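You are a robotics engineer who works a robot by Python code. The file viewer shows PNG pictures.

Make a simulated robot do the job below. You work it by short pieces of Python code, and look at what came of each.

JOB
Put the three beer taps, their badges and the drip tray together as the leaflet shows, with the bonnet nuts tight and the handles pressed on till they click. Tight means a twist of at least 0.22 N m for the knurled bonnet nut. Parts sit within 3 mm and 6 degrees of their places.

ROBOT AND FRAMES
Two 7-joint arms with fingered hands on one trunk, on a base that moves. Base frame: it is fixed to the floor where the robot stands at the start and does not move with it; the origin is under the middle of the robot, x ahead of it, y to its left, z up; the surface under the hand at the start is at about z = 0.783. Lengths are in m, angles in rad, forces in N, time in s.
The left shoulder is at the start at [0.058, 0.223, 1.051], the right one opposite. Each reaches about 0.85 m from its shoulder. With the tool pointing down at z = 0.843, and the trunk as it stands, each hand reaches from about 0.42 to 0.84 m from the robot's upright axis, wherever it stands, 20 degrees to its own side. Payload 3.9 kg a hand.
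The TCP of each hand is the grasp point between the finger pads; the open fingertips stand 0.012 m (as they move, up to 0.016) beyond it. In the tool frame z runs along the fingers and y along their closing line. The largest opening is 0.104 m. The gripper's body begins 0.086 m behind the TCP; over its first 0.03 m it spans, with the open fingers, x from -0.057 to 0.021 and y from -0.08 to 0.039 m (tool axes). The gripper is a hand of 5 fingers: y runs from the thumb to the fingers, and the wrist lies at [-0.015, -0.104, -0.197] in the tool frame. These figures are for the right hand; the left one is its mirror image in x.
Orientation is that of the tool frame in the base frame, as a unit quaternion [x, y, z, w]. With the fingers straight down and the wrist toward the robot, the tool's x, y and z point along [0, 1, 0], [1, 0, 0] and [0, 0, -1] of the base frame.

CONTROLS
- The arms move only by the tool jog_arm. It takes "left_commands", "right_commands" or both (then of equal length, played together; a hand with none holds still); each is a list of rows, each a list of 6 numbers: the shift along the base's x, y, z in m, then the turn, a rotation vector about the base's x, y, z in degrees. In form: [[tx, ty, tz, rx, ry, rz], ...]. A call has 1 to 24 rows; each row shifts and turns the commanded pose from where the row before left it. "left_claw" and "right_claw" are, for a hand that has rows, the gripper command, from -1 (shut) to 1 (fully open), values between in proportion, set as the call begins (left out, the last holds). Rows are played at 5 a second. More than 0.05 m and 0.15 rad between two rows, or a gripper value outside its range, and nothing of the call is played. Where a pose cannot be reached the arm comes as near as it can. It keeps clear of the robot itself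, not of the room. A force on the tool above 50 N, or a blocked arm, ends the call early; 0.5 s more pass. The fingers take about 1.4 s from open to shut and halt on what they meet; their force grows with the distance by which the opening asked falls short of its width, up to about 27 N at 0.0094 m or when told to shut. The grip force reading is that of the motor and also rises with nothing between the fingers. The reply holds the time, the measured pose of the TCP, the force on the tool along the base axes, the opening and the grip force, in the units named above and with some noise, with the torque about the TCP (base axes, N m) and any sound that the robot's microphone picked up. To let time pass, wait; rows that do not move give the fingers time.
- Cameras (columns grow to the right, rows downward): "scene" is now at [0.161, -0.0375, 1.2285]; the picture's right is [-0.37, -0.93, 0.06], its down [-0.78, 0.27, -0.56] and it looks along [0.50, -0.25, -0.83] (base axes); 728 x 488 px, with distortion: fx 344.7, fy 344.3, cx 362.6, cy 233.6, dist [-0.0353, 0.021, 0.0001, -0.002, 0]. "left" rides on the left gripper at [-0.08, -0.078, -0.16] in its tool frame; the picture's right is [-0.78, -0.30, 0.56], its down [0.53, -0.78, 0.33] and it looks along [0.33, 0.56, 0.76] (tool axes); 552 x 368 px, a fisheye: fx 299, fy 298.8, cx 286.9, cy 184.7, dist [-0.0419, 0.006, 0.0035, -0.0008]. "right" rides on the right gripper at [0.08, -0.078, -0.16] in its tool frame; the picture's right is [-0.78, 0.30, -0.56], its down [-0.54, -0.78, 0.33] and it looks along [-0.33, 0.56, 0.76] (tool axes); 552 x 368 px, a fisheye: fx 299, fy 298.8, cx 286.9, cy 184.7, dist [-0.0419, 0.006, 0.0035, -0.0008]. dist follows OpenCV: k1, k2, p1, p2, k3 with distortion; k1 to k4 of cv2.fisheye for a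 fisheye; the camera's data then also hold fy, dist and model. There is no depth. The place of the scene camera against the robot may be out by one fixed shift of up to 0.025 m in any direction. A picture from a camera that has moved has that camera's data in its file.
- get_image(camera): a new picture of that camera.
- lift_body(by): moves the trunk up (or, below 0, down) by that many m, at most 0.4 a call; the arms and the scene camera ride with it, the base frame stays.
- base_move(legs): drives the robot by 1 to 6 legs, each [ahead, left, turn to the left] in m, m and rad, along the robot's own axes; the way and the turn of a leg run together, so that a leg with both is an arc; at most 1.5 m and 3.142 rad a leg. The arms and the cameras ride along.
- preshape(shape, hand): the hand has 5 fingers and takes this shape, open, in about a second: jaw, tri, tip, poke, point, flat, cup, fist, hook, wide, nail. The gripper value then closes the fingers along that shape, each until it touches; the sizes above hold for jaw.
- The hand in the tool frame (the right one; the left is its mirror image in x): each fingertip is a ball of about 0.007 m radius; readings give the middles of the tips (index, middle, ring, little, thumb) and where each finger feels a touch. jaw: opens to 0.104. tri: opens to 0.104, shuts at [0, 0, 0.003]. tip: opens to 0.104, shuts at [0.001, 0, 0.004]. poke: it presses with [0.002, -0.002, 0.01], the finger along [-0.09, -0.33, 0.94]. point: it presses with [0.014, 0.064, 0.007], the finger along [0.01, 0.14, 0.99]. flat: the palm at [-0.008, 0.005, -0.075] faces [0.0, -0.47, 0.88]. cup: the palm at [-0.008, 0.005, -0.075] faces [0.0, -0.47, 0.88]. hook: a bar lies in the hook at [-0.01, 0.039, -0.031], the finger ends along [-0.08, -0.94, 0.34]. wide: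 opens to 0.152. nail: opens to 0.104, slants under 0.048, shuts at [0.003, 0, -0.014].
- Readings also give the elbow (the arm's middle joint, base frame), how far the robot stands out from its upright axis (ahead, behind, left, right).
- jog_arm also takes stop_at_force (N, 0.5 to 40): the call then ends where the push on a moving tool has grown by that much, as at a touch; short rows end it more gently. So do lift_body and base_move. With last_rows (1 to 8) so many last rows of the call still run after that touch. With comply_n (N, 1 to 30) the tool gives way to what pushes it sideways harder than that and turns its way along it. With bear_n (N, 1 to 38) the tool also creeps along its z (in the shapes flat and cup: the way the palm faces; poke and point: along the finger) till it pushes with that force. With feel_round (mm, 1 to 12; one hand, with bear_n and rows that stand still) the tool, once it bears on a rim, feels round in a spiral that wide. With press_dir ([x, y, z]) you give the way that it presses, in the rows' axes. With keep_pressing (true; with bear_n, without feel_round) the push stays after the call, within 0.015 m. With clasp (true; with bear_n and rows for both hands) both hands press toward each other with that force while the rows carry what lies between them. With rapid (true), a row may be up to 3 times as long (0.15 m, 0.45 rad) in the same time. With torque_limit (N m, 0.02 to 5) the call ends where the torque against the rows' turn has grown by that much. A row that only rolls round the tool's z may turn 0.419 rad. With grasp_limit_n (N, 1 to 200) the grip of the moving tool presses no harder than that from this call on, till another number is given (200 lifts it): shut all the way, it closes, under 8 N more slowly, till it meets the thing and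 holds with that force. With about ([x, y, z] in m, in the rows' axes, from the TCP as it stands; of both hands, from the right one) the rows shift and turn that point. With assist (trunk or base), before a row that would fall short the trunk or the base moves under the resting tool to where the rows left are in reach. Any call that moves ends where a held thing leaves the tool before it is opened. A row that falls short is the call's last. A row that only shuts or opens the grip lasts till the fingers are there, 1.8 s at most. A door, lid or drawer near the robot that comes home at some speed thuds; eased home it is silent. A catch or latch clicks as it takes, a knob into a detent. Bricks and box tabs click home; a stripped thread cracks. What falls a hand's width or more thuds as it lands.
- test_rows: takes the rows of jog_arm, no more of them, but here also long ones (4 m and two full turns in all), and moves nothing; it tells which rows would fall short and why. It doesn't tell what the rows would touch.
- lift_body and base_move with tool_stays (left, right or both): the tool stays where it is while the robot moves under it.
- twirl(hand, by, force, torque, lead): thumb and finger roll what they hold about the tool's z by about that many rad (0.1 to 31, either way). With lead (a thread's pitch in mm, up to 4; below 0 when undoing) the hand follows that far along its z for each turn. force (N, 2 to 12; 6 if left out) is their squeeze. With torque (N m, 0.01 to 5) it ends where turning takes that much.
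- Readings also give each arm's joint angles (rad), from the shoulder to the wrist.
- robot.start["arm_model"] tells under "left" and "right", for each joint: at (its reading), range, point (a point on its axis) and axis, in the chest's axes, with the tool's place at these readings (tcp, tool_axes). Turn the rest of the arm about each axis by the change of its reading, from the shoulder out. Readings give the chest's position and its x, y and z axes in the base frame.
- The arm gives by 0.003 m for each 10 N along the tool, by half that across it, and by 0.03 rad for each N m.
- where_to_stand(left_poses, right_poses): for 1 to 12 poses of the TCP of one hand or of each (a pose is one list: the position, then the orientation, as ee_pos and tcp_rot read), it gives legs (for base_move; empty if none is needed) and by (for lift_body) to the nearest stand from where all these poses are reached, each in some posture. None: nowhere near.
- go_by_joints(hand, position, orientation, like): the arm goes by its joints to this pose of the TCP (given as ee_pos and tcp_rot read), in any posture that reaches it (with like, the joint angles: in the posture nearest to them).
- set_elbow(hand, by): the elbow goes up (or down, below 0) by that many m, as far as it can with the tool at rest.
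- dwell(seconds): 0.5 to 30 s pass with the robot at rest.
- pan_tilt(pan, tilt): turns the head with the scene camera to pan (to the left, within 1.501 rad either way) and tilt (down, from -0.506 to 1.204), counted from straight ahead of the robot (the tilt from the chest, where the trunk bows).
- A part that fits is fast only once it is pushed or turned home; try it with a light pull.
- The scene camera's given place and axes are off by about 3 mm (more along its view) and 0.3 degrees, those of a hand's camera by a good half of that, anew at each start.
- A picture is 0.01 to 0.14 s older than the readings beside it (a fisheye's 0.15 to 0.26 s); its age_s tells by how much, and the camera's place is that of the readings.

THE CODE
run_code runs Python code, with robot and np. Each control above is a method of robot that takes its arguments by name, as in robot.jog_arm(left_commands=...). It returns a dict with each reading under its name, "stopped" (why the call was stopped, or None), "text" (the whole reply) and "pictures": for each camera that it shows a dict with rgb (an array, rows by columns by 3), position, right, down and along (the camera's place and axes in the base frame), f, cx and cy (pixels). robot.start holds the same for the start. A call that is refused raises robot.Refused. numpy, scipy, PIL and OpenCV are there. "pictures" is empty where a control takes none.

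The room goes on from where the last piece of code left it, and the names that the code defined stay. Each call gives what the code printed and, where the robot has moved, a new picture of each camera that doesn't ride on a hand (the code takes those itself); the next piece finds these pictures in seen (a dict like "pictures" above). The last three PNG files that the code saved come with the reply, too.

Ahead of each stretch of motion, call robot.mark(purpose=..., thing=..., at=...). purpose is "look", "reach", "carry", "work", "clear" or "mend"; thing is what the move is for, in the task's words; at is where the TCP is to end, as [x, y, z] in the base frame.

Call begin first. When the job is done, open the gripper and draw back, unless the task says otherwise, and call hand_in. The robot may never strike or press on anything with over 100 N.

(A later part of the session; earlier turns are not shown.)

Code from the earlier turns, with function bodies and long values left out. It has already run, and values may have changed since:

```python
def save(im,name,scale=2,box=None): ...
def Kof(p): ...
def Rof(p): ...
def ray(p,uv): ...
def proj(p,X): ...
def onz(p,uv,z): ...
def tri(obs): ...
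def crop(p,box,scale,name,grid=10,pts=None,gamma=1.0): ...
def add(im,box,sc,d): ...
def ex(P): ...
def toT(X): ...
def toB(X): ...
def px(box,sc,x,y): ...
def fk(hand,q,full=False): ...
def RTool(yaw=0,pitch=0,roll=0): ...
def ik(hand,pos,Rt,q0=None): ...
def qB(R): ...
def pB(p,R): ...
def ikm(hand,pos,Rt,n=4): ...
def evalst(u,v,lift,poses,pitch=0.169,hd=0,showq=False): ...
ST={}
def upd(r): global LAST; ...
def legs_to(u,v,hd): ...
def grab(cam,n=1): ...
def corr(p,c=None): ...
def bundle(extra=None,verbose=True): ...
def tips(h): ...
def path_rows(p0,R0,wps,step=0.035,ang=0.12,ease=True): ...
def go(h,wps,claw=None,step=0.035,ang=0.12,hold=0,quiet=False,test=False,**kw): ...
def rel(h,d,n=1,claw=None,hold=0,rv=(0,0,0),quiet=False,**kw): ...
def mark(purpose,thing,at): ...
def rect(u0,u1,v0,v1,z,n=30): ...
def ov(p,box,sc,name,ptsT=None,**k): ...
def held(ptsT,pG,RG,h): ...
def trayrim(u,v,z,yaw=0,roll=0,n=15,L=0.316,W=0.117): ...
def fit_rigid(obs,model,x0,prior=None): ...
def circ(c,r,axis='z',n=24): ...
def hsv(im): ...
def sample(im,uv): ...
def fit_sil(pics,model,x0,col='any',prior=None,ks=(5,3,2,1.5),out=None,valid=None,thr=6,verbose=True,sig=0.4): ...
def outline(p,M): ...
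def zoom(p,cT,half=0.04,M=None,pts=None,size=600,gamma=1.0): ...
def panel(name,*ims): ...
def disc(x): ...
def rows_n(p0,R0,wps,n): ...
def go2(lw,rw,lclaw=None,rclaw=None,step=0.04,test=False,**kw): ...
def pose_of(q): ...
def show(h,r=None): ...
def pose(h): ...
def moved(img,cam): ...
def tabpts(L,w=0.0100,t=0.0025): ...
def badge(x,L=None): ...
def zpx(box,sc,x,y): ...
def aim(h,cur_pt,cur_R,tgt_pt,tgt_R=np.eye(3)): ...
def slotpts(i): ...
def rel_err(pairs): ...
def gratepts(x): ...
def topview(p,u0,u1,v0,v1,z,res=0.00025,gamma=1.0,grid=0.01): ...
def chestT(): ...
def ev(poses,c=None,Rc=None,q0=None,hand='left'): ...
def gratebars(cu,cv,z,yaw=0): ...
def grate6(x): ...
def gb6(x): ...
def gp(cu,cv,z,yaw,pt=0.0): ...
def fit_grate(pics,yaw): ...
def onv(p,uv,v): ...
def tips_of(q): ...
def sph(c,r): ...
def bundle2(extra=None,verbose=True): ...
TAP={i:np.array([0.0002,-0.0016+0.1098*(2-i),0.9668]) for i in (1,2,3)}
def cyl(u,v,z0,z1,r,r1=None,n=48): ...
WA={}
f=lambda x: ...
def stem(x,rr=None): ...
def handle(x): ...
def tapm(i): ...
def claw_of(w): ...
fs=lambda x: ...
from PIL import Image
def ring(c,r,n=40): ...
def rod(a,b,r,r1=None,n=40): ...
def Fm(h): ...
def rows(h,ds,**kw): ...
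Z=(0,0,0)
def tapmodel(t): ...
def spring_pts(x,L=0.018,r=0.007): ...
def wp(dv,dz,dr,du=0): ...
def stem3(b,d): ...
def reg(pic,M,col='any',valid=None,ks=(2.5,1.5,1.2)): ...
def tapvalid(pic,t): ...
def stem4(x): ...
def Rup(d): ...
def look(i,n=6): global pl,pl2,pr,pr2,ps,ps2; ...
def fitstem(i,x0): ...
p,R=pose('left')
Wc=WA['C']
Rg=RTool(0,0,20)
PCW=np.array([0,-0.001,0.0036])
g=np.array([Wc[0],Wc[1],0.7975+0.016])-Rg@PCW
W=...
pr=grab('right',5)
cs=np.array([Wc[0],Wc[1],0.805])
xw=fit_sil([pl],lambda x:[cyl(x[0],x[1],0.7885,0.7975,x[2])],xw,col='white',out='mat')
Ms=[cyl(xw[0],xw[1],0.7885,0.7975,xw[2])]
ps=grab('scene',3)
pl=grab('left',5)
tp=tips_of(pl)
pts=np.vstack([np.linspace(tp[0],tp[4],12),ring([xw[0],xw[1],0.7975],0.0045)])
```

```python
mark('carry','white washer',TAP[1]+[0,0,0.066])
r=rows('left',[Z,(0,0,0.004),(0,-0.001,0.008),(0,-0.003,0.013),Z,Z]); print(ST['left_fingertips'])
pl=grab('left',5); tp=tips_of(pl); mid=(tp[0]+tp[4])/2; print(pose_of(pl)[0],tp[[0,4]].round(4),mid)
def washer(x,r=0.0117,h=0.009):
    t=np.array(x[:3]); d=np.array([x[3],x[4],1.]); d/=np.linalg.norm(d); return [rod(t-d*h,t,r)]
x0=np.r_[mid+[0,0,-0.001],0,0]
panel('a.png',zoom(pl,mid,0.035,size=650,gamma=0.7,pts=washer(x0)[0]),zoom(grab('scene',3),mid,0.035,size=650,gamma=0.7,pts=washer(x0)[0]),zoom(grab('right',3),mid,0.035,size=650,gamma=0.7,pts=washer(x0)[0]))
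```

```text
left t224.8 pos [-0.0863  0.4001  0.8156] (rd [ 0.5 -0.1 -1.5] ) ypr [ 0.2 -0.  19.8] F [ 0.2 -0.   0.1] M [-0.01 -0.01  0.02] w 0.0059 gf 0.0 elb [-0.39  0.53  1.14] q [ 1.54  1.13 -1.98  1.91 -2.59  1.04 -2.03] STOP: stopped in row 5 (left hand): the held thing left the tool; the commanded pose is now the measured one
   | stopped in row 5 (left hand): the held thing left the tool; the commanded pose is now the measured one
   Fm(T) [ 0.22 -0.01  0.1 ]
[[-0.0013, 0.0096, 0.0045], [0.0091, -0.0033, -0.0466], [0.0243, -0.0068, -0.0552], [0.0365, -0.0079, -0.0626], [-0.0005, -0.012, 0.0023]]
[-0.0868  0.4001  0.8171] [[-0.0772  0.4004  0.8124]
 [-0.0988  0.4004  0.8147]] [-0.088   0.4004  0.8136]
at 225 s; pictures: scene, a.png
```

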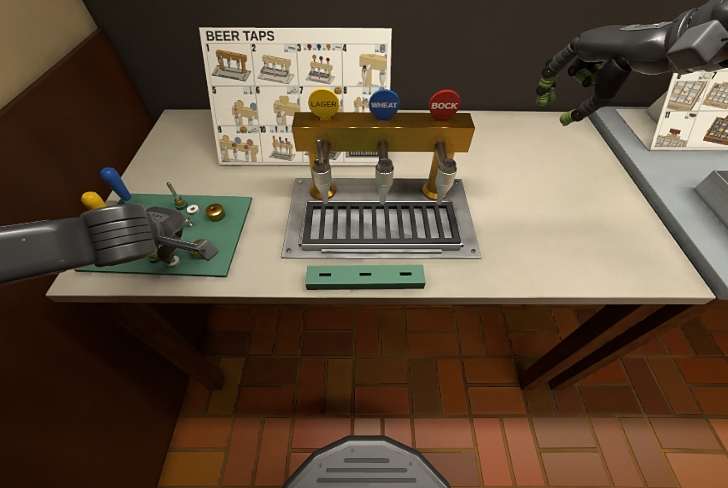

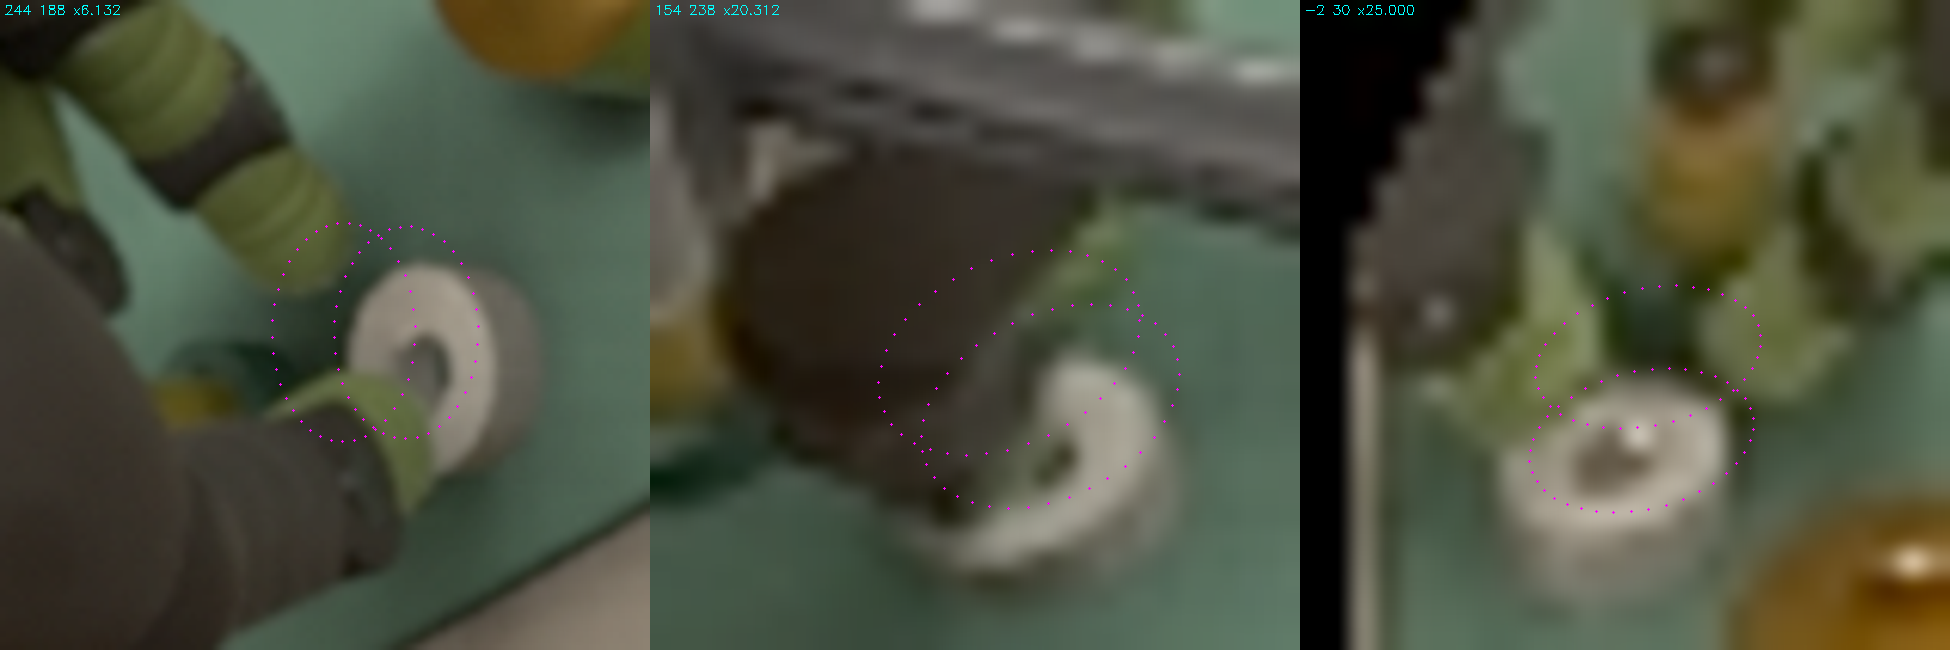

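```python
mark('mend','white washer',[-0.087,0.402,0.80])
r=upd(robot.preshape(shape='nail',hand='left')); show('left'); print(ST['left_fingertips'])
r=rows('left',[Z],claw=claw_of(0.034)); print(ST['left_fingertips'])
pl=grab('left',5); tp=tips_of(pl); mid=(tp[0]+tp[4])/2; print(pose_of(pl)[0],tp.round(4),mid)
xw=fit_sil([pl],lambda x:[cyl(x[0],x[1],0.7885,x[3],x[2])],[-0.089,0.402,0.0117,0.797],col='notmat',out='mat')
Image.fromarray(pl['rgb']).resize((1104,736)).save('l.png')
panel('a.png',zoom(pl,cs,0.05,size=650,gamma=0.7,M=[cyl(xw[0],xw[1],0.7885,xw[3],xw[2])],pts=np.linspace(tp[0],tp[4],12)),zoom(grab('scene',3),cs+[0,0,0.02],0.06,size=650,gamma=0.7),zoom(grab('right',3),cs+[0,0,0.02],0.06,size=650,gamma=0.7))
```

```text
left t225.7 pos [-0.0865  0.4001  0.8157] (rd [ 0.5 -0.1 -1.5] ) ypr [ 0.2 -0.  19.9] F [0.8 0.4 0.9] M [-0.01 -0.    0.01] w 0.0979 gf 0.1 elb [-0.39  0.53  1.14] q [ 1.54  1.13 -1.98  1.91 -2.59  1.04 -2.03] 
[[0.0002, 0.0564, 0.0031], [0.0091, -0.0033, -0.0466], [0.0243, -0.0068, -0.0552], [0.0365, -0.0079, -0.0626], [-0.0002, -0.0572, 0.0025]]
left t227.6 pos [-0.0865  0.4001  0.8157] (rd [ 0.5 -0.  -1.5] ) ypr [ 0.2 -0.  19.9] F [ 0.2 -0.9 -0.3] M [0.01 0.   0.03] w 0.0338 gf 0.0 elb [-0.39  0.53  1.14] q [ 1.54  1.13 -1.98  1.91 -2.59  1.04 -2.03] 
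   | left_mean force: [0.02, 0.06, 0.02]
   Fm(T) [-0.    0.06  0.02]
[[-0.0031, 0.0234, -0.0145], [0.008, -0.004, -0.0474], [0.0248, -0.0064, -0.0553], [0.0365, -0.0079, -0.0626], [-0.0009, -0.0266, -0.0153]]
[-0.087   0.4001  0.8172] [[-0.0636  0.3923  0.8297]
 [-0.091   0.3915  0.8645]
 [-0.0934  0.4046  0.8776]
 [-0.0949  0.4131  0.8884]
 [-0.1136  0.394   0.8312]] [-0.0886  0.3932  0.8305]
sil [-0.0898  0.4074  0.0121  0.7966] n [(0, 0, 86)] med res px 0.18
at 228 s; pictures: scene, l.png, a.png
```

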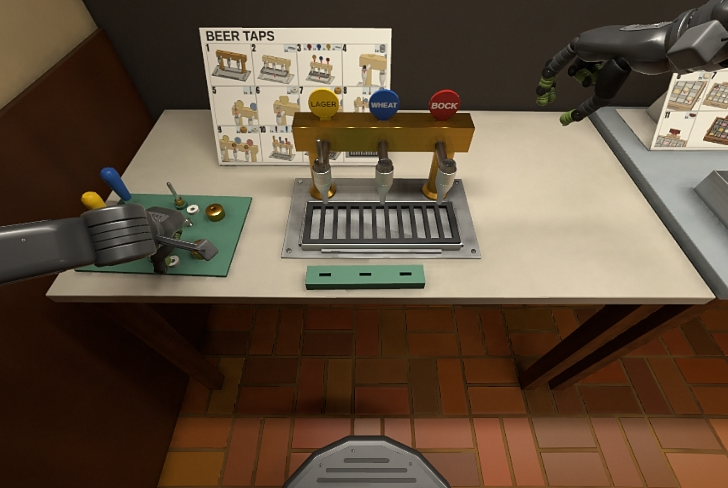

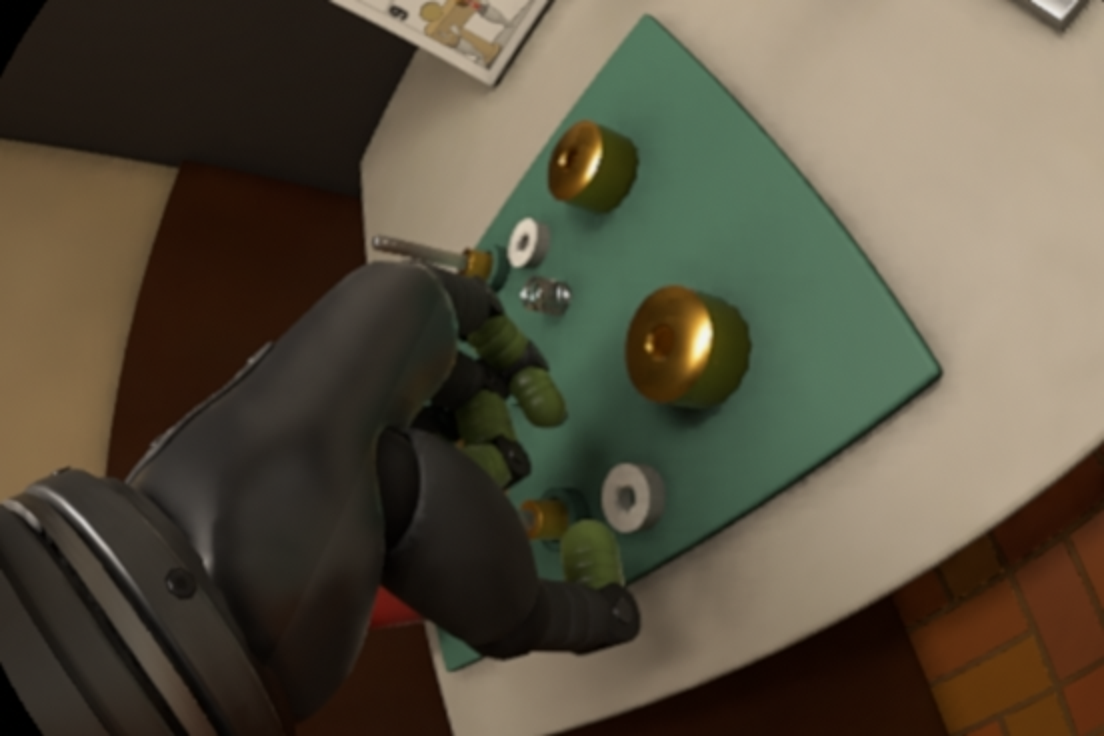

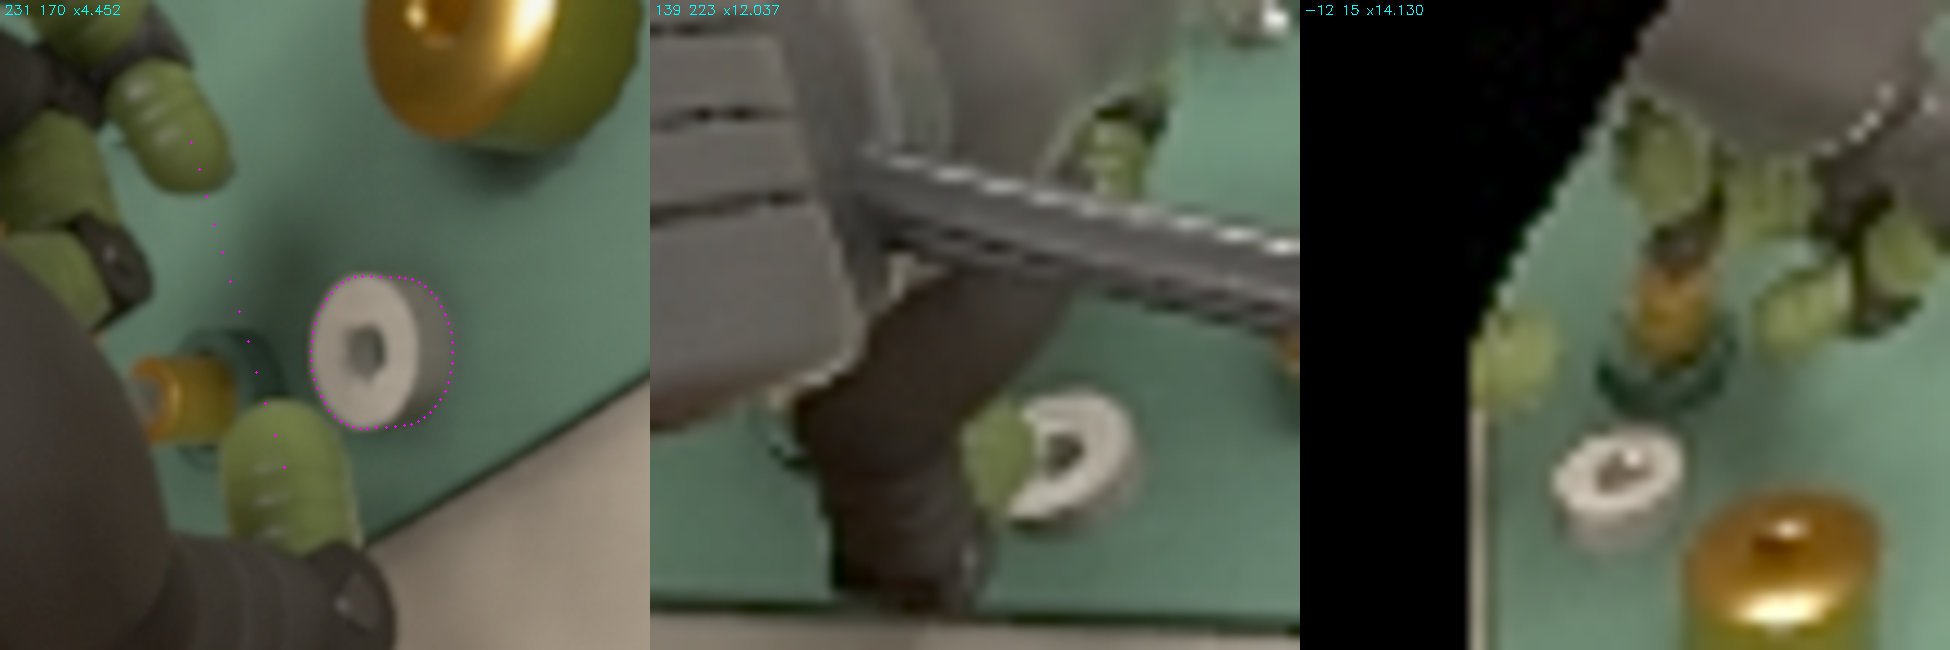

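```python
Rg=RTool(0,0,28); PCN=np.array([-0.002,-0.0012,-0.015])
g=np.array([xw[0],xw[1],0.7885+0.013])-Rg@PCN
W=[(g+[0,-0.002,0.012],Rg),(g,Rg)]
go('left',W,test=True)
r=go('left',W,step=0.006,ang=0.06,hold=2,stop_at_force=2)
pl=grab('left',5); tp=tips_of(pl); mid=(tp[0]+tp[4])/2; print(g,pose_of(pl)[0],tp.round(4),mid)
xw=fit_sil([pl],lambda x:[cyl(x[0],x[1],0.7885,0.7966,x[2])],xw[:3],col='notmat',out='mat')
panel('a.png',zoom(pl,cs,0.05,size=650,gamma=0.7,M=[cyl(xw[0],xw[1],0.7885,0.7966,xw[2])],pts=np.linspace(tp[0],tp[4],12)),zoom(grab('scene',3),cs+[0,0.02,0.03],0.07,size=650,gamma=0.7),zoom(grab('right',3),cs+[0,0,0.02],0.05,size=650,gamma=0.7))
```

```text
2 every row is in reach
left fingertips at the last pose, as now bent (base frame): [[0.514, 0.09, 0.799], [0.487, 0.094, 0.833], [0.488, 0.106, 0.848], [0.49, 0.112, 0.859], [0.469, 0.109, 0.801]]
left t229.7 pos [-0.0884  0.4159  0.7879] (rd [-0.5 -0.1 -0.9] ) ypr [ 0.1  0.2 27.9] F [-0.3  0.4  0.5] M [ 0.    0.   -0.02] w 0.0342 gf 0.1 elb [-0.38  0.52  1.13] q [ 1.48  1.07 -2.02  1.86 -2.73  1.11 -1.99] 
   | left_mean force: [0.12, -0.26, 0.22]
[-0.0886  0.4162  0.7892] [-0.0879  0.416   0.7888] [[-0.0642  0.4071  0.8009]
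 [-0.092   0.4009  0.8344]
 [-0.0945  0.4121  0.8492]
 [-0.0964  0.4201  0.8606]
 [-0.1125  0.4083  0.8021]] [-0.0884  0.4077  0.8015]
sil [-0.0895  0.4061  0.0121] n [(0, 0, 84)] med res px 0.16
at 230 s; pictures: scene, a.png
```

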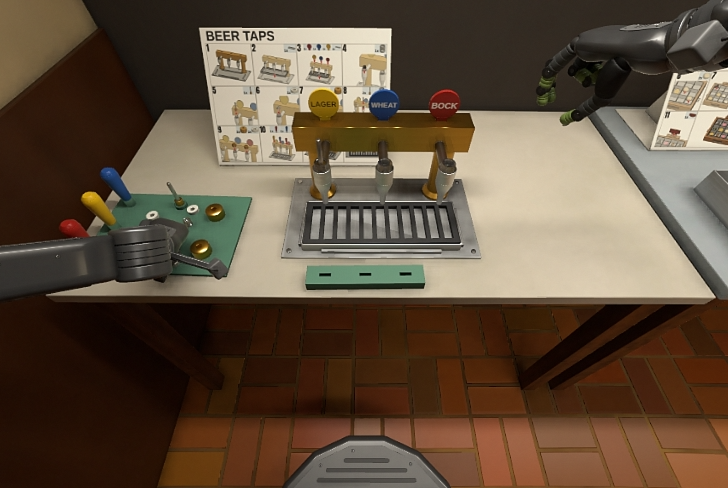

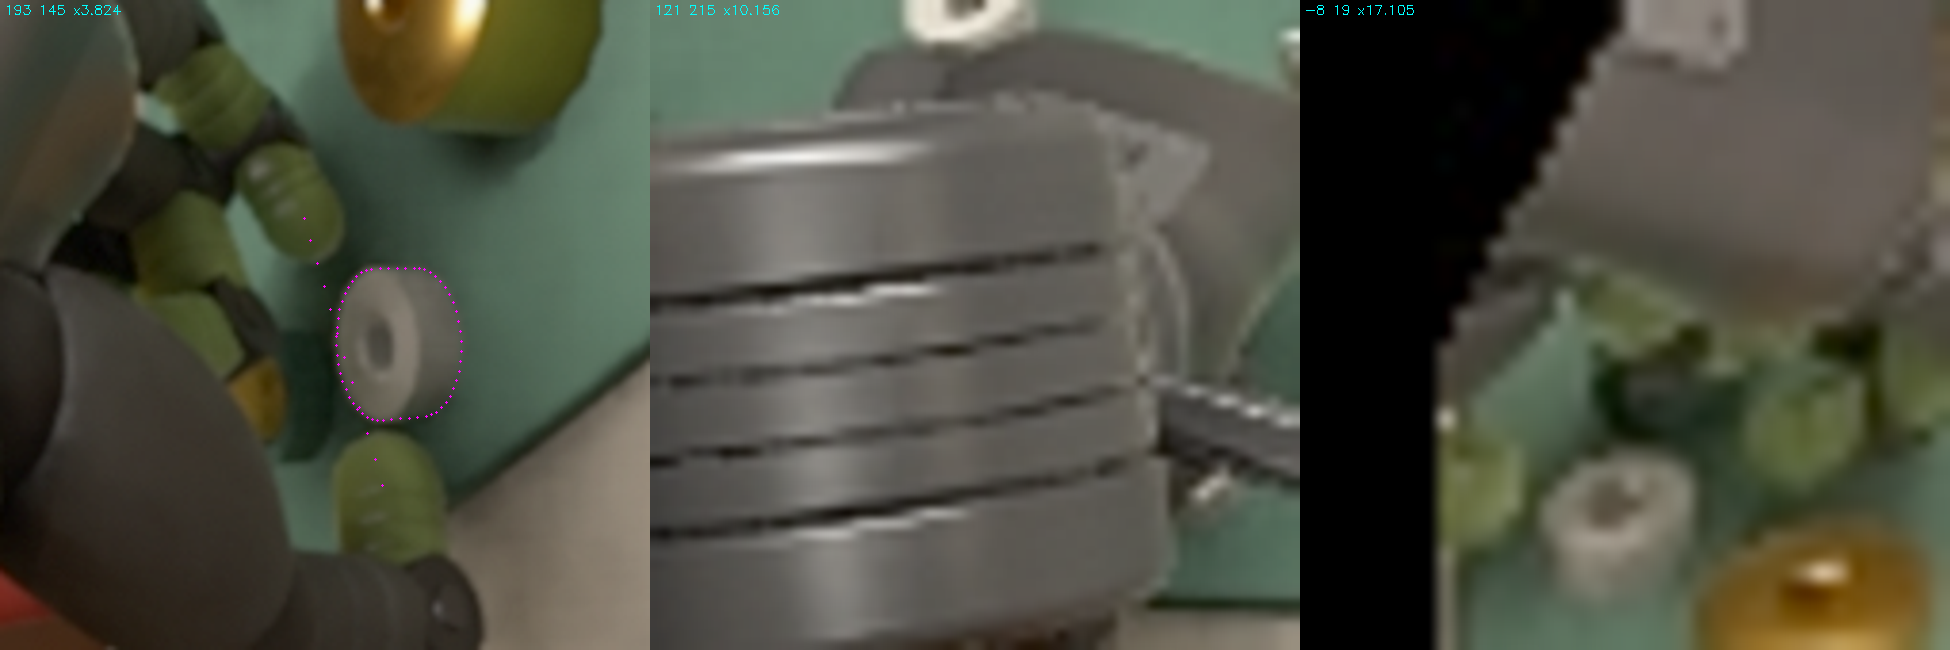

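```python
r=rows('left',[(-0.0008,-0.0008,-0.002)]+[Z]*5,bear_n=3,press_dir=[0,0,-1]); print(ST['left_fingertips'],tips('left')[[0,4]].round(4))
pl=grab('left',3); print(tips_of(pl)[[0,4]].round(4))
A=zoom(pl,cs,0.04,size=650,gamma=0.7)
if Fm('left')[2]>1.5 and tips('left')[[0,4],2].mean()<0.7995:
    r=rows('left',[Z]*7,claw=-1,grasp_limit_n=6,bear_n=3,press_dir=[0,0,-1]); print(ST['left_fingertips'],tips('left')[[0,4]].round(4))
pl=grab('left',5); tp=tips_of(pl); mid=(tp[0]+tp[4])/2; print(pose_of(pl)[0],tp[[0,4]].round(4),mid)
panel('a.png',A,zoom(pl,cs,0.04,size=650,gamma=0.7,pts=np.linspace(tp[0],tp[4],12)),zoom(grab('right',3),cs,0.04,size=650,gamma=0.7))
```

```text
left t231.1 pos [-0.0895  0.4159  0.7845] (rd [-0.   0.2 -0.6] ) ypr [ 0.2  0.4 27.8] F [-0.6  1.6  5.3] M [-0.05 -0.1  -0.01] w 0.0345 gf 0.1 elb [-0.38  0.52  1.12] q [ 1.46  1.07 -2.02  1.86 -2.74  1.11 -1.97] 
   | left_mean force: [-0.08, 0.04, 2.71]
   | left_touch: [[-0.005, 0.0201, -0.0069], -, -, -, -]
   Fm(T) [-0.09  0.01  2.71]
[[-0.0023, 0.0237, -0.0148], [0.008, -0.004, -0.0474], [0.0248, -0.0064, -0.0553], [0.0372, -0.0082, -0.0616], [-0.0005, -0.0245, -0.0154]] [[-0.0659  0.4071  0.7966]
 [-0.1141  0.4082  0.7977]]
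[[-0.0658  0.4068  0.7972]
 [-0.1141  0.408   0.7983]]
left t233.0 pos [-0.0888  0.4148  0.7852] (rd [ 0.4 -0.2 -0.5] ) ypr [ 0.1  0.2 27.8] F [-1.   0.   3.5] M [-0.01  0.01 -0.01] w 0.0186 gf 6.1 elb [-0.38  0.52  1.13] q [ 1.46  1.07 -2.02  1.86 -2.74  1.11 -1.98] 
   | left_mean force: [0.65, -0.12, 3.12]
   | left_touch: [[-0.0036, 0.0112, -0.0127], -, -, -, [-0.0044, -0.0116, -0.0137]]
   Fm(T) [0.65 0.14 3.12]
[[-0.0023, 0.0165, -0.014], [0.0084, -0.0032, -0.0566], [0.0245, -0.0068, -0.0619], [0.036, -0.0083, -0.0672], [-0.0027, -0.0167, -0.0148]] [[-0.0723  0.4062  0.7966]
 [-0.1055  0.4055  0.797 ]]
[-0.0892  0.415   0.7857] [[-0.0727  0.4065  0.7971]
 [-0.1059  0.4057  0.7975]] [-0.0893  0.4061  0.7973]
at 233 s; pictures: scene, a.png
```

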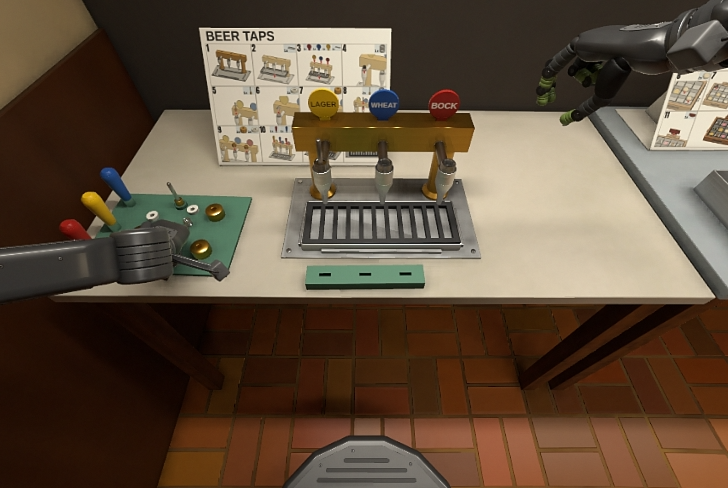

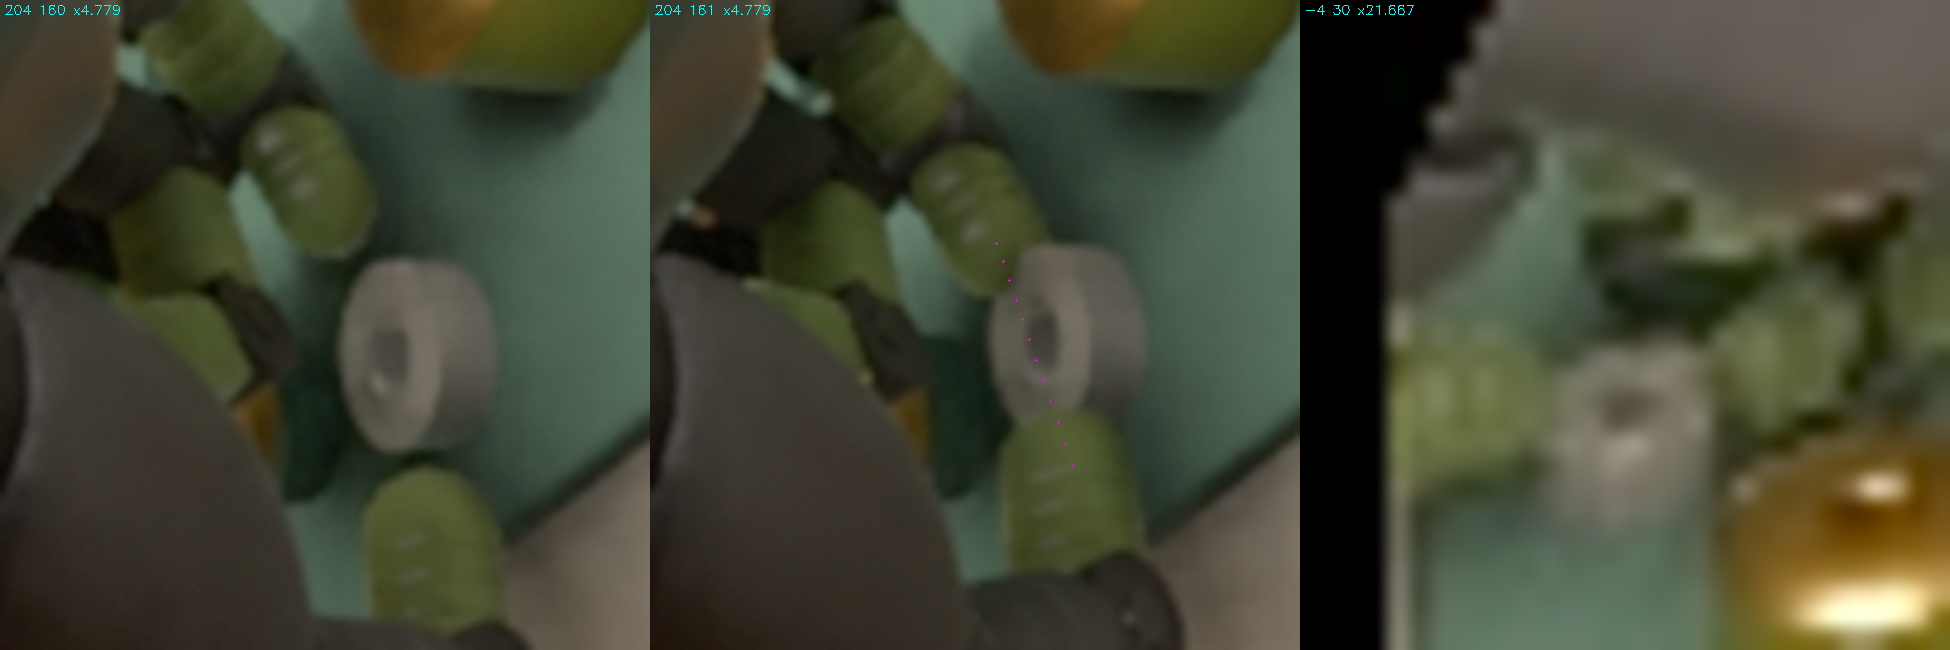

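```python
mark('carry','white washer',TAP[1]+[0,0.008,0.05])
r=rows('left',[(0,0,0.005),(0,0,0.008),(0,0,0.008),Z,Z]); print(ST['left_fingertips'])
pl=grab('left',5); tp=tips_of(pl); mid=(tp[0]+tp[4])/2; print(pose_of(pl)[0],tp[[0,4]].round(4),mid)
def washer(x,r=0.012,h=0.008):
    t=np.array(x[:3]); d=np.array([x[3],x[4],1.]); d/=np.linalg.norm(d); return [rod(t-d*h,t,r)]
x0=np.r_[mid+[0,0,-0.0005],0,0]
xv=fit_sil([pl],washer,x0,col='white',out='mat',prior=lambda x:(x[:3]-x0[:3])/0.0015)
print(xv[:3]-mid,np.degrees(xv[3:5]))
panel('a.png',zoom(pl,mid,0.035,size=650,gamma=0.7,pts=washer(x0)[0]),zoom(pl,mid,0.035,size=650,gamma=0.7,pts=washer(xv)[0]),zoom(grab('right',3),mid,0.035,size=650,gamma=0.7,pts=washer(xv)[0]))
```

```text
left t234.2 pos [-0.0898  0.4156  0.8049] (rd [ 0.1 -0.4 -0.7] ) ypr [ 0.2  0.2 27.7] F [ 0.4 -0.7 -0.8] M [-0.02 -0.04  0.  ] w 0.0186 gf 2.9 elb [-0.38  0.53  1.13] q [ 1.5   1.09 -2.    1.89 -2.7   1.14 -2.02] 
   | left_mean force: [-0.52, -0.44, 0.04]
   | left_touch: [[-0.0043, 0.0122, -0.0145], -, -, -, [-0.004, -0.0114, -0.0142]]
   Fm(T) [-0.31 -0.61  0.04]
[[-0.0025, 0.0166, -0.0139], [0.0083, -0.0029, -0.0544], [0.0251, -0.0057, -0.0598], [0.0356, -0.0065, -0.0674], [-0.0027, -0.0167, -0.0148]]
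[-0.0899  0.4159  0.8055] [[-0.0734  0.4073  0.8167]
 [-0.1067  0.4066  0.8173]] [-0.09   0.407  0.817]
sil [-0.0897  0.4062  0.8159  0.1011 -0.0088] n [(0, 0, 3)] med res px 0.08
[ 0.0003 -0.0008 -0.0011] [ 5.7898 -0.5067]
at 234 s; pictures: scene, a.png
```

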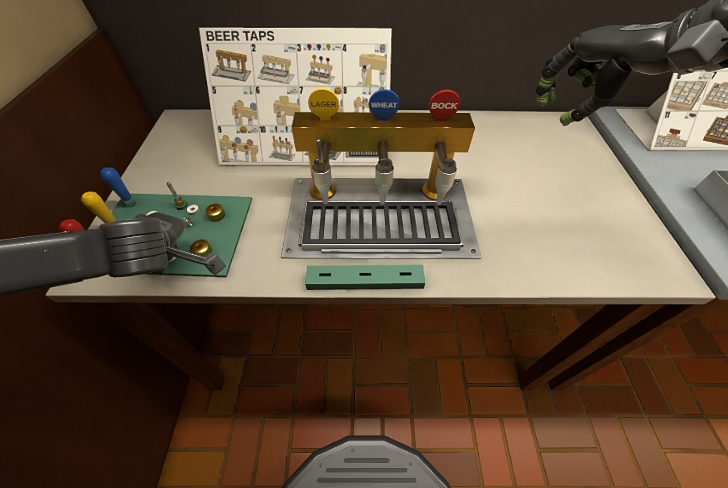

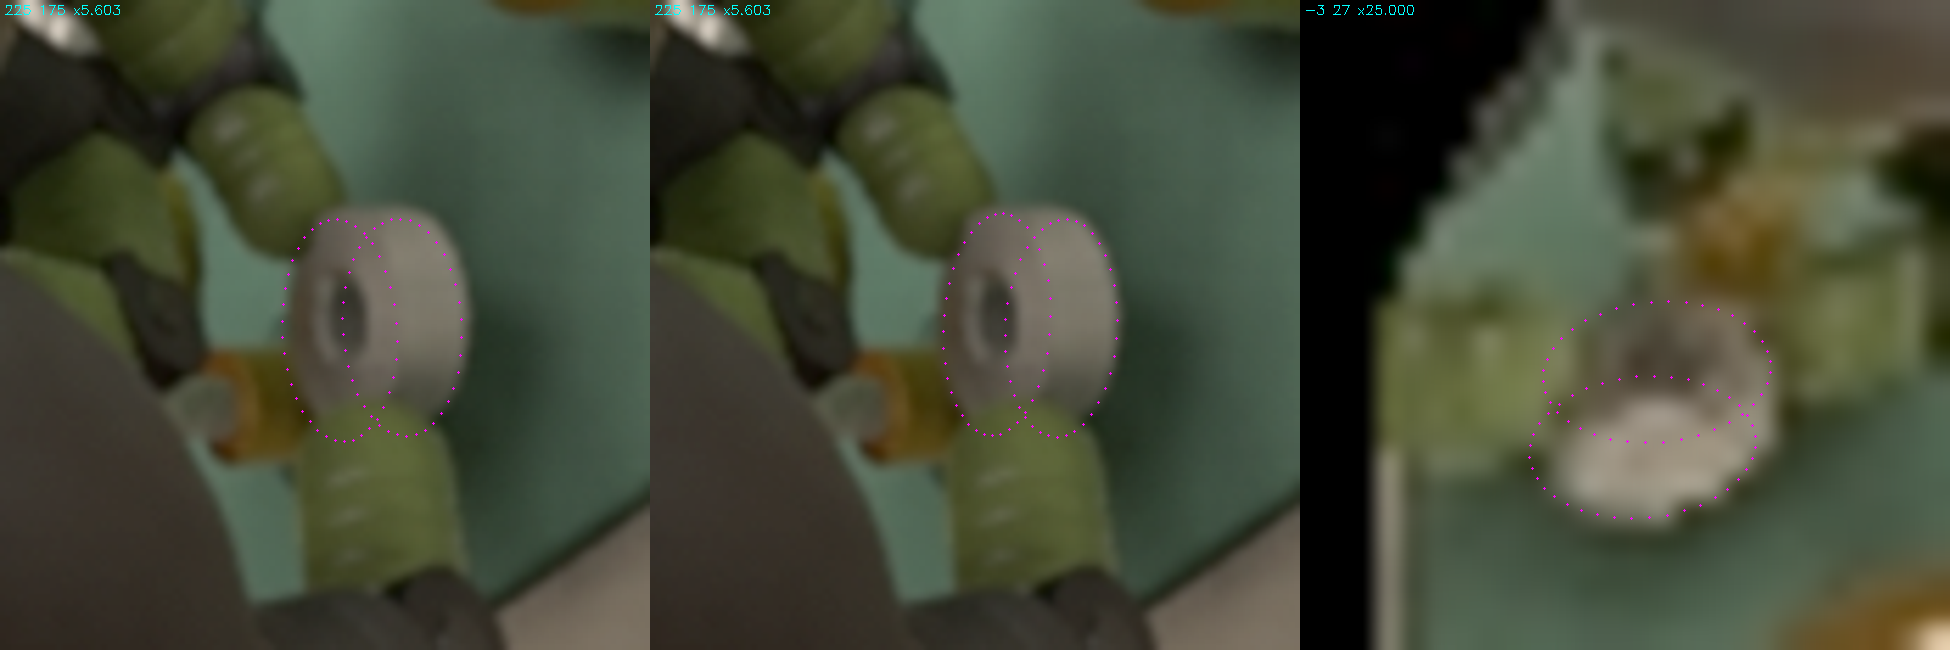

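```python
for k in range(2):
    r=upd(robot.dwell(seconds=0.6)); show('left'); print(ST['left_fingertips'])
pl_=pl; pl=grab('left',5)
panel('a.png',zoom(pl_,mid,0.035,size=650,gamma=0.7,pts=washer(x0)[0]),zoom(pl,mid,0.035,size=650,gamma=0.7,pts=washer(x0)[0]))
```

```text
left t234.8 pos [-0.0897  0.4155  0.8047] (rd [ 0.2 -0.3 -0.6] ) ypr [ 0.2  0.2 27.7] F [-0.5 -0.9  0. ] M [ 0.03  0.   -0.01] w 0.0186 gf 2.7 elb [-0.38  0.53  1.13] q [ 1.5   1.09 -2.    1.89 -2.7   1.14 -2.02] 
   | left_mean force: [0.19, 0.15, -0.01]
   | left_touch: [[-0.0043, 0.0116, -0.0136], -, -, -, [-0.0042, -0.0111, -0.0139]]
[[-0.0025, 0.0166, -0.0139], [0.0083, -0.0029, -0.0544], [0.0251, -0.0057, -0.0598], [0.0356, -0.0065, -0.0674], [-0.0027, -0.0167, -0.0148]]
left t235.3 pos [-0.0897  0.4154  0.8047] (rd [ 0.1 -0.4 -0.6] ) ypr [ 0.2  0.2 27.7] F [-0.5  0.9 -0.2] M [ 0.01 -0.02  0.  ] w 0.0186 gf 2.5 elb [-0.38  0.53  1.13] q [ 1.5   1.09 -2.    1.89 -2.7   1.14 -2.02] 
   | left_mean force: [0.07, -0.03, 0.07]
   | left_touch: [[-0.0039, 0.0117, -0.0135], -, -, -, [-0.0031, -0.0107, -0.0137]]
[[-0.0025, 0.0166, -0.0139], [0.0083, -0.0029, -0.0544], [0.0251, -0.0057, -0.0598], [0.0356, -0.0065, -0.0674], [-0.0027, -0.0167, -0.0148]]
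at 235 s; pictures: scene, a.png
```

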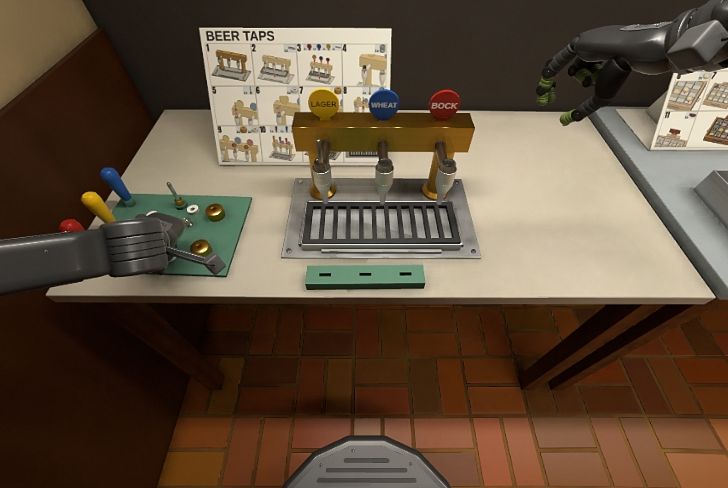

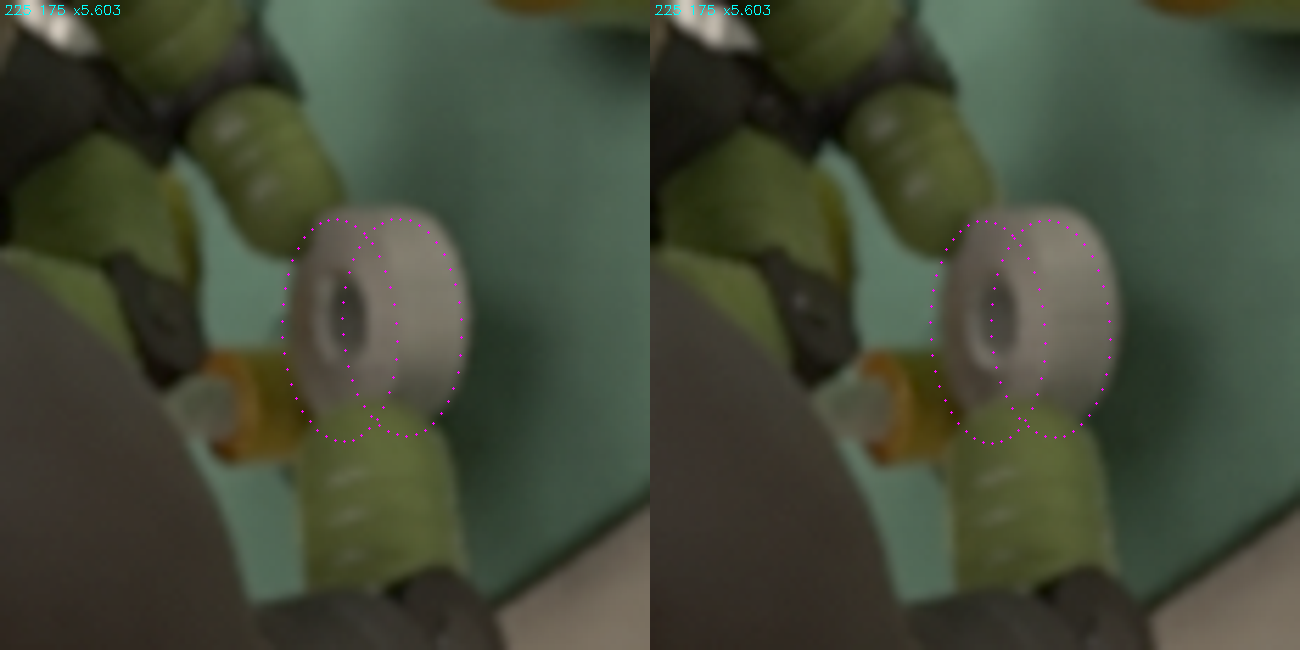

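```python
def fitrod(i,pics,x0=None):
    t=TAP[i]
    def model(x):
        a=np.array([x[0],x[1],t[2]+0.004]); b=np.array([x[2],x[3],x[4]]); d=(b-a)/np.linalg.norm(b-a)
        return [np.vstack([rod(a,b-d*0.001,0.004),rod(a,b,0.003)])]
    if x0 is None: x0=[t[0],t[1],t[0],t[1],1.012]
    qs=[corr(p) for p in pics]
    def valid(pi,j,pt):
        a=proj(qs[pi],toB(t+[0,0,0.008])); b=proj(qs[pi],toB(t+[0,0,0.04])); return (pt-a)@(b-a)>0
    x=fit_sil(pics,model,x0,valid=valid,prior=lambda x:[(x[0]-t[0])/0.0007,(x[1]-t[1])/0.0007,(x[4]-1.012)/0.002],ks=(3,2,1.5,1.2))
    print('rod top - tap',(x[2:5]-t).round(4)); return x[2:5],model(x)
pr=grab('right',8); ps=grab('scene',8); t=TAP[1]
pr2=reg(pr,tapmodel(t),valid=tapvalid(pr,t)); ps2=reg(ps,tapmodel(t),valid=tapvalid(ps,t))
RTOP,Mr=fitrod(1,[pr2,ps2])
panel('b.png',zoom(pr2,t+[0,0,0.025],0.04,size=650,gamma=0.7,M=Mr+tapmodel(t)),zoom(ps2,t+[0,0,0.025],0.04,size=650,gamma=0.7,M=Mr+tapmodel(t)))
p,R=pose('left'); pc,Rc=pose_of(pl)
WT=Rc.T@(mid+[0.0005,-0.0008,-0.0008]-pc); print(WT)
R1=RTool(-25,0,28)
g=RTOP+[0,0,0.008+0.007]-R1@WT
W=[(p+[0,-0.004,0.03],R),(p+[0.005,-0.04,0.10],RTool(-3,0,28)),(np.array([-0.04,0.25,1.01]),RTool(-14,0,28)),(g+[-0.003,0.04,0.018],R1),(g+[0,0.008,0.01],R1),(g,R1)]
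go('left',W,test=True)
```

```text
sil [-0.0001 -0.    ] n [(0, 0, 21), (0, 1, 20)] med res px 0.22
sil [0.0003 0.0007] n [(0, 0, 13), (0, 1, 12)] med res px 0.19
sil [-0.0005  0.1077 -0.0007  0.1075  1.0121] n [(0, 0, 52), (1, 0, 37)] med res px 0.20
rod top - tap [-0.0009 -0.0007  0.0453]
[-0.0034  0.0004 -0.014 ]
14 every row is in reach
left fingertips at the last pose, as now bent (base frame): [[0.469, -0.224, 1.026], [0.449, -0.215, 1.066], [0.456, -0.205, 1.081], [0.46, -0.2, 1.091], [0.447, -0.198, 1.027]]
at 235 s; pictures: scene, b.png
```

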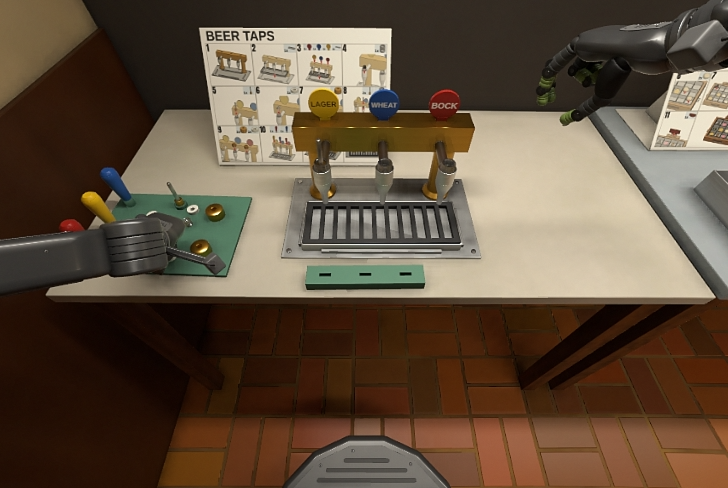

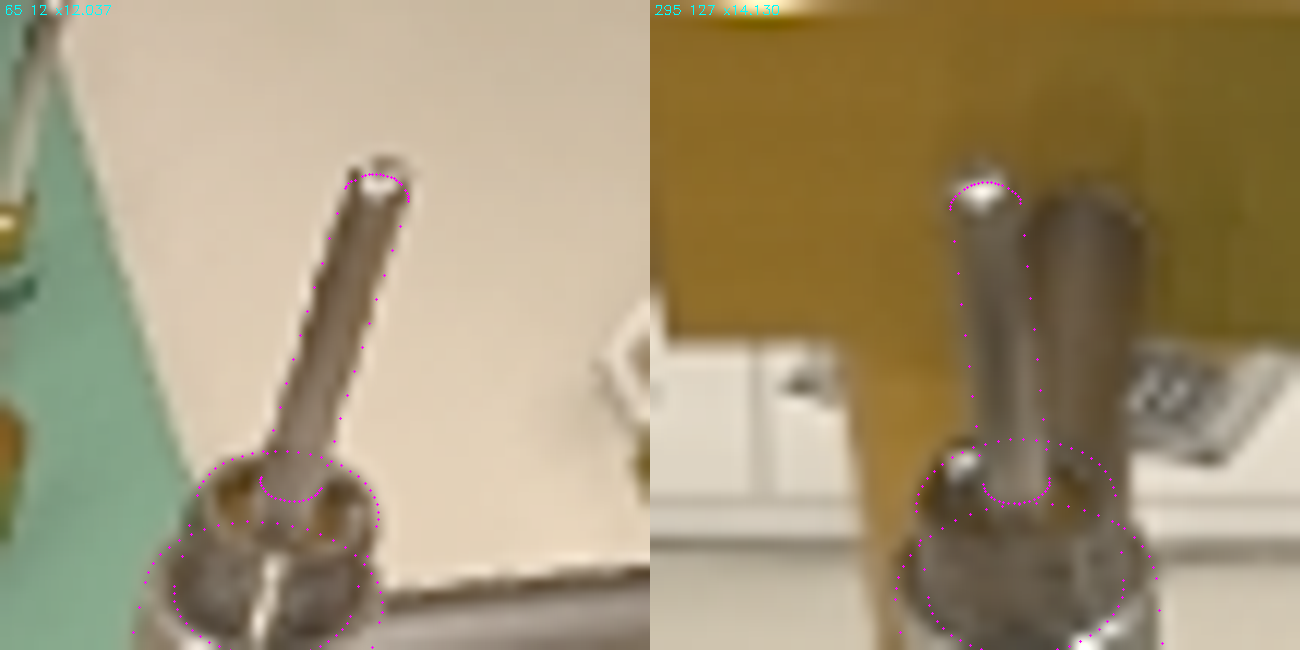

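```python
RTOP[2]=1.014
g=RTOP+[0,0,0.008+0.007]-R1@WT
W=[(p+[0,-0.004,0.03],R),(p+[0.005,-0.04,0.10],RTool(-3,0,28)),(np.array([-0.04,0.25,1.01]),RTool(-14,0,28)),(g+[-0.003,0.04,0.018],R1),(g+[0,0.008,0.01],R1),(g,R1)]
mark('carry','white washer',g-[0,0,0.033])
r=go('left',W,step=0.028,hold=2); print(ST['left_fingertips'])
pl=grab('left',6); pr=grab('right',6); ps=grab('scene',6)
pc,Rc=pose_of(pl); wt=pc+Rc@WT; print(g,pc,wt-RTOP)
x0=np.r_[wt,0,0]; c=RTOP+[0,0,0.005]
RODM=[cyl(RTOP[0],RTOP[1],0.975,RTOP[2],0.004)]
panel('a.png',*[zoom(q,c,0.03,size=650,gamma=0.7,pts=washer(x0)[0],M=RODM) for q in (pl,pr,ps)])
```

```text
left t239.3 pos [0.0034 0.1154 1.0175] (rd [ 1.1  0.9 -0.2] ) ypr [-25.3  -0.   28.1] F [ 0.9  0.3 -0.1] M [-0.02 -0.01  0.01] w 0.0186 gf 2.5 elb [-0.25  0.37  1.22] q [ 1.84  0.44 -1.72  1.7  -2.17  1.35 -2.4 ] 
   | left_mean force: [-0.1, 0.06, -0.54]
   | left_touch: [[-0.0034, 0.0109, -0.0145], -, -, -, [-0.005, -0.0121, -0.0137]]
[[-0.0033, 0.0158, -0.0141], [0.0083, -0.0029, -0.0544], [0.0251, -0.0057, -0.0598], [0.0356, -0.0065, -0.0674], [-0.0023, -0.018, -0.0152]]
[0.003  0.1164 1.0182] [0.0023 0.1145 1.0177] [-0.0008 -0.0019  0.0144]
at 239 s; pictures: scene, a.png
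```

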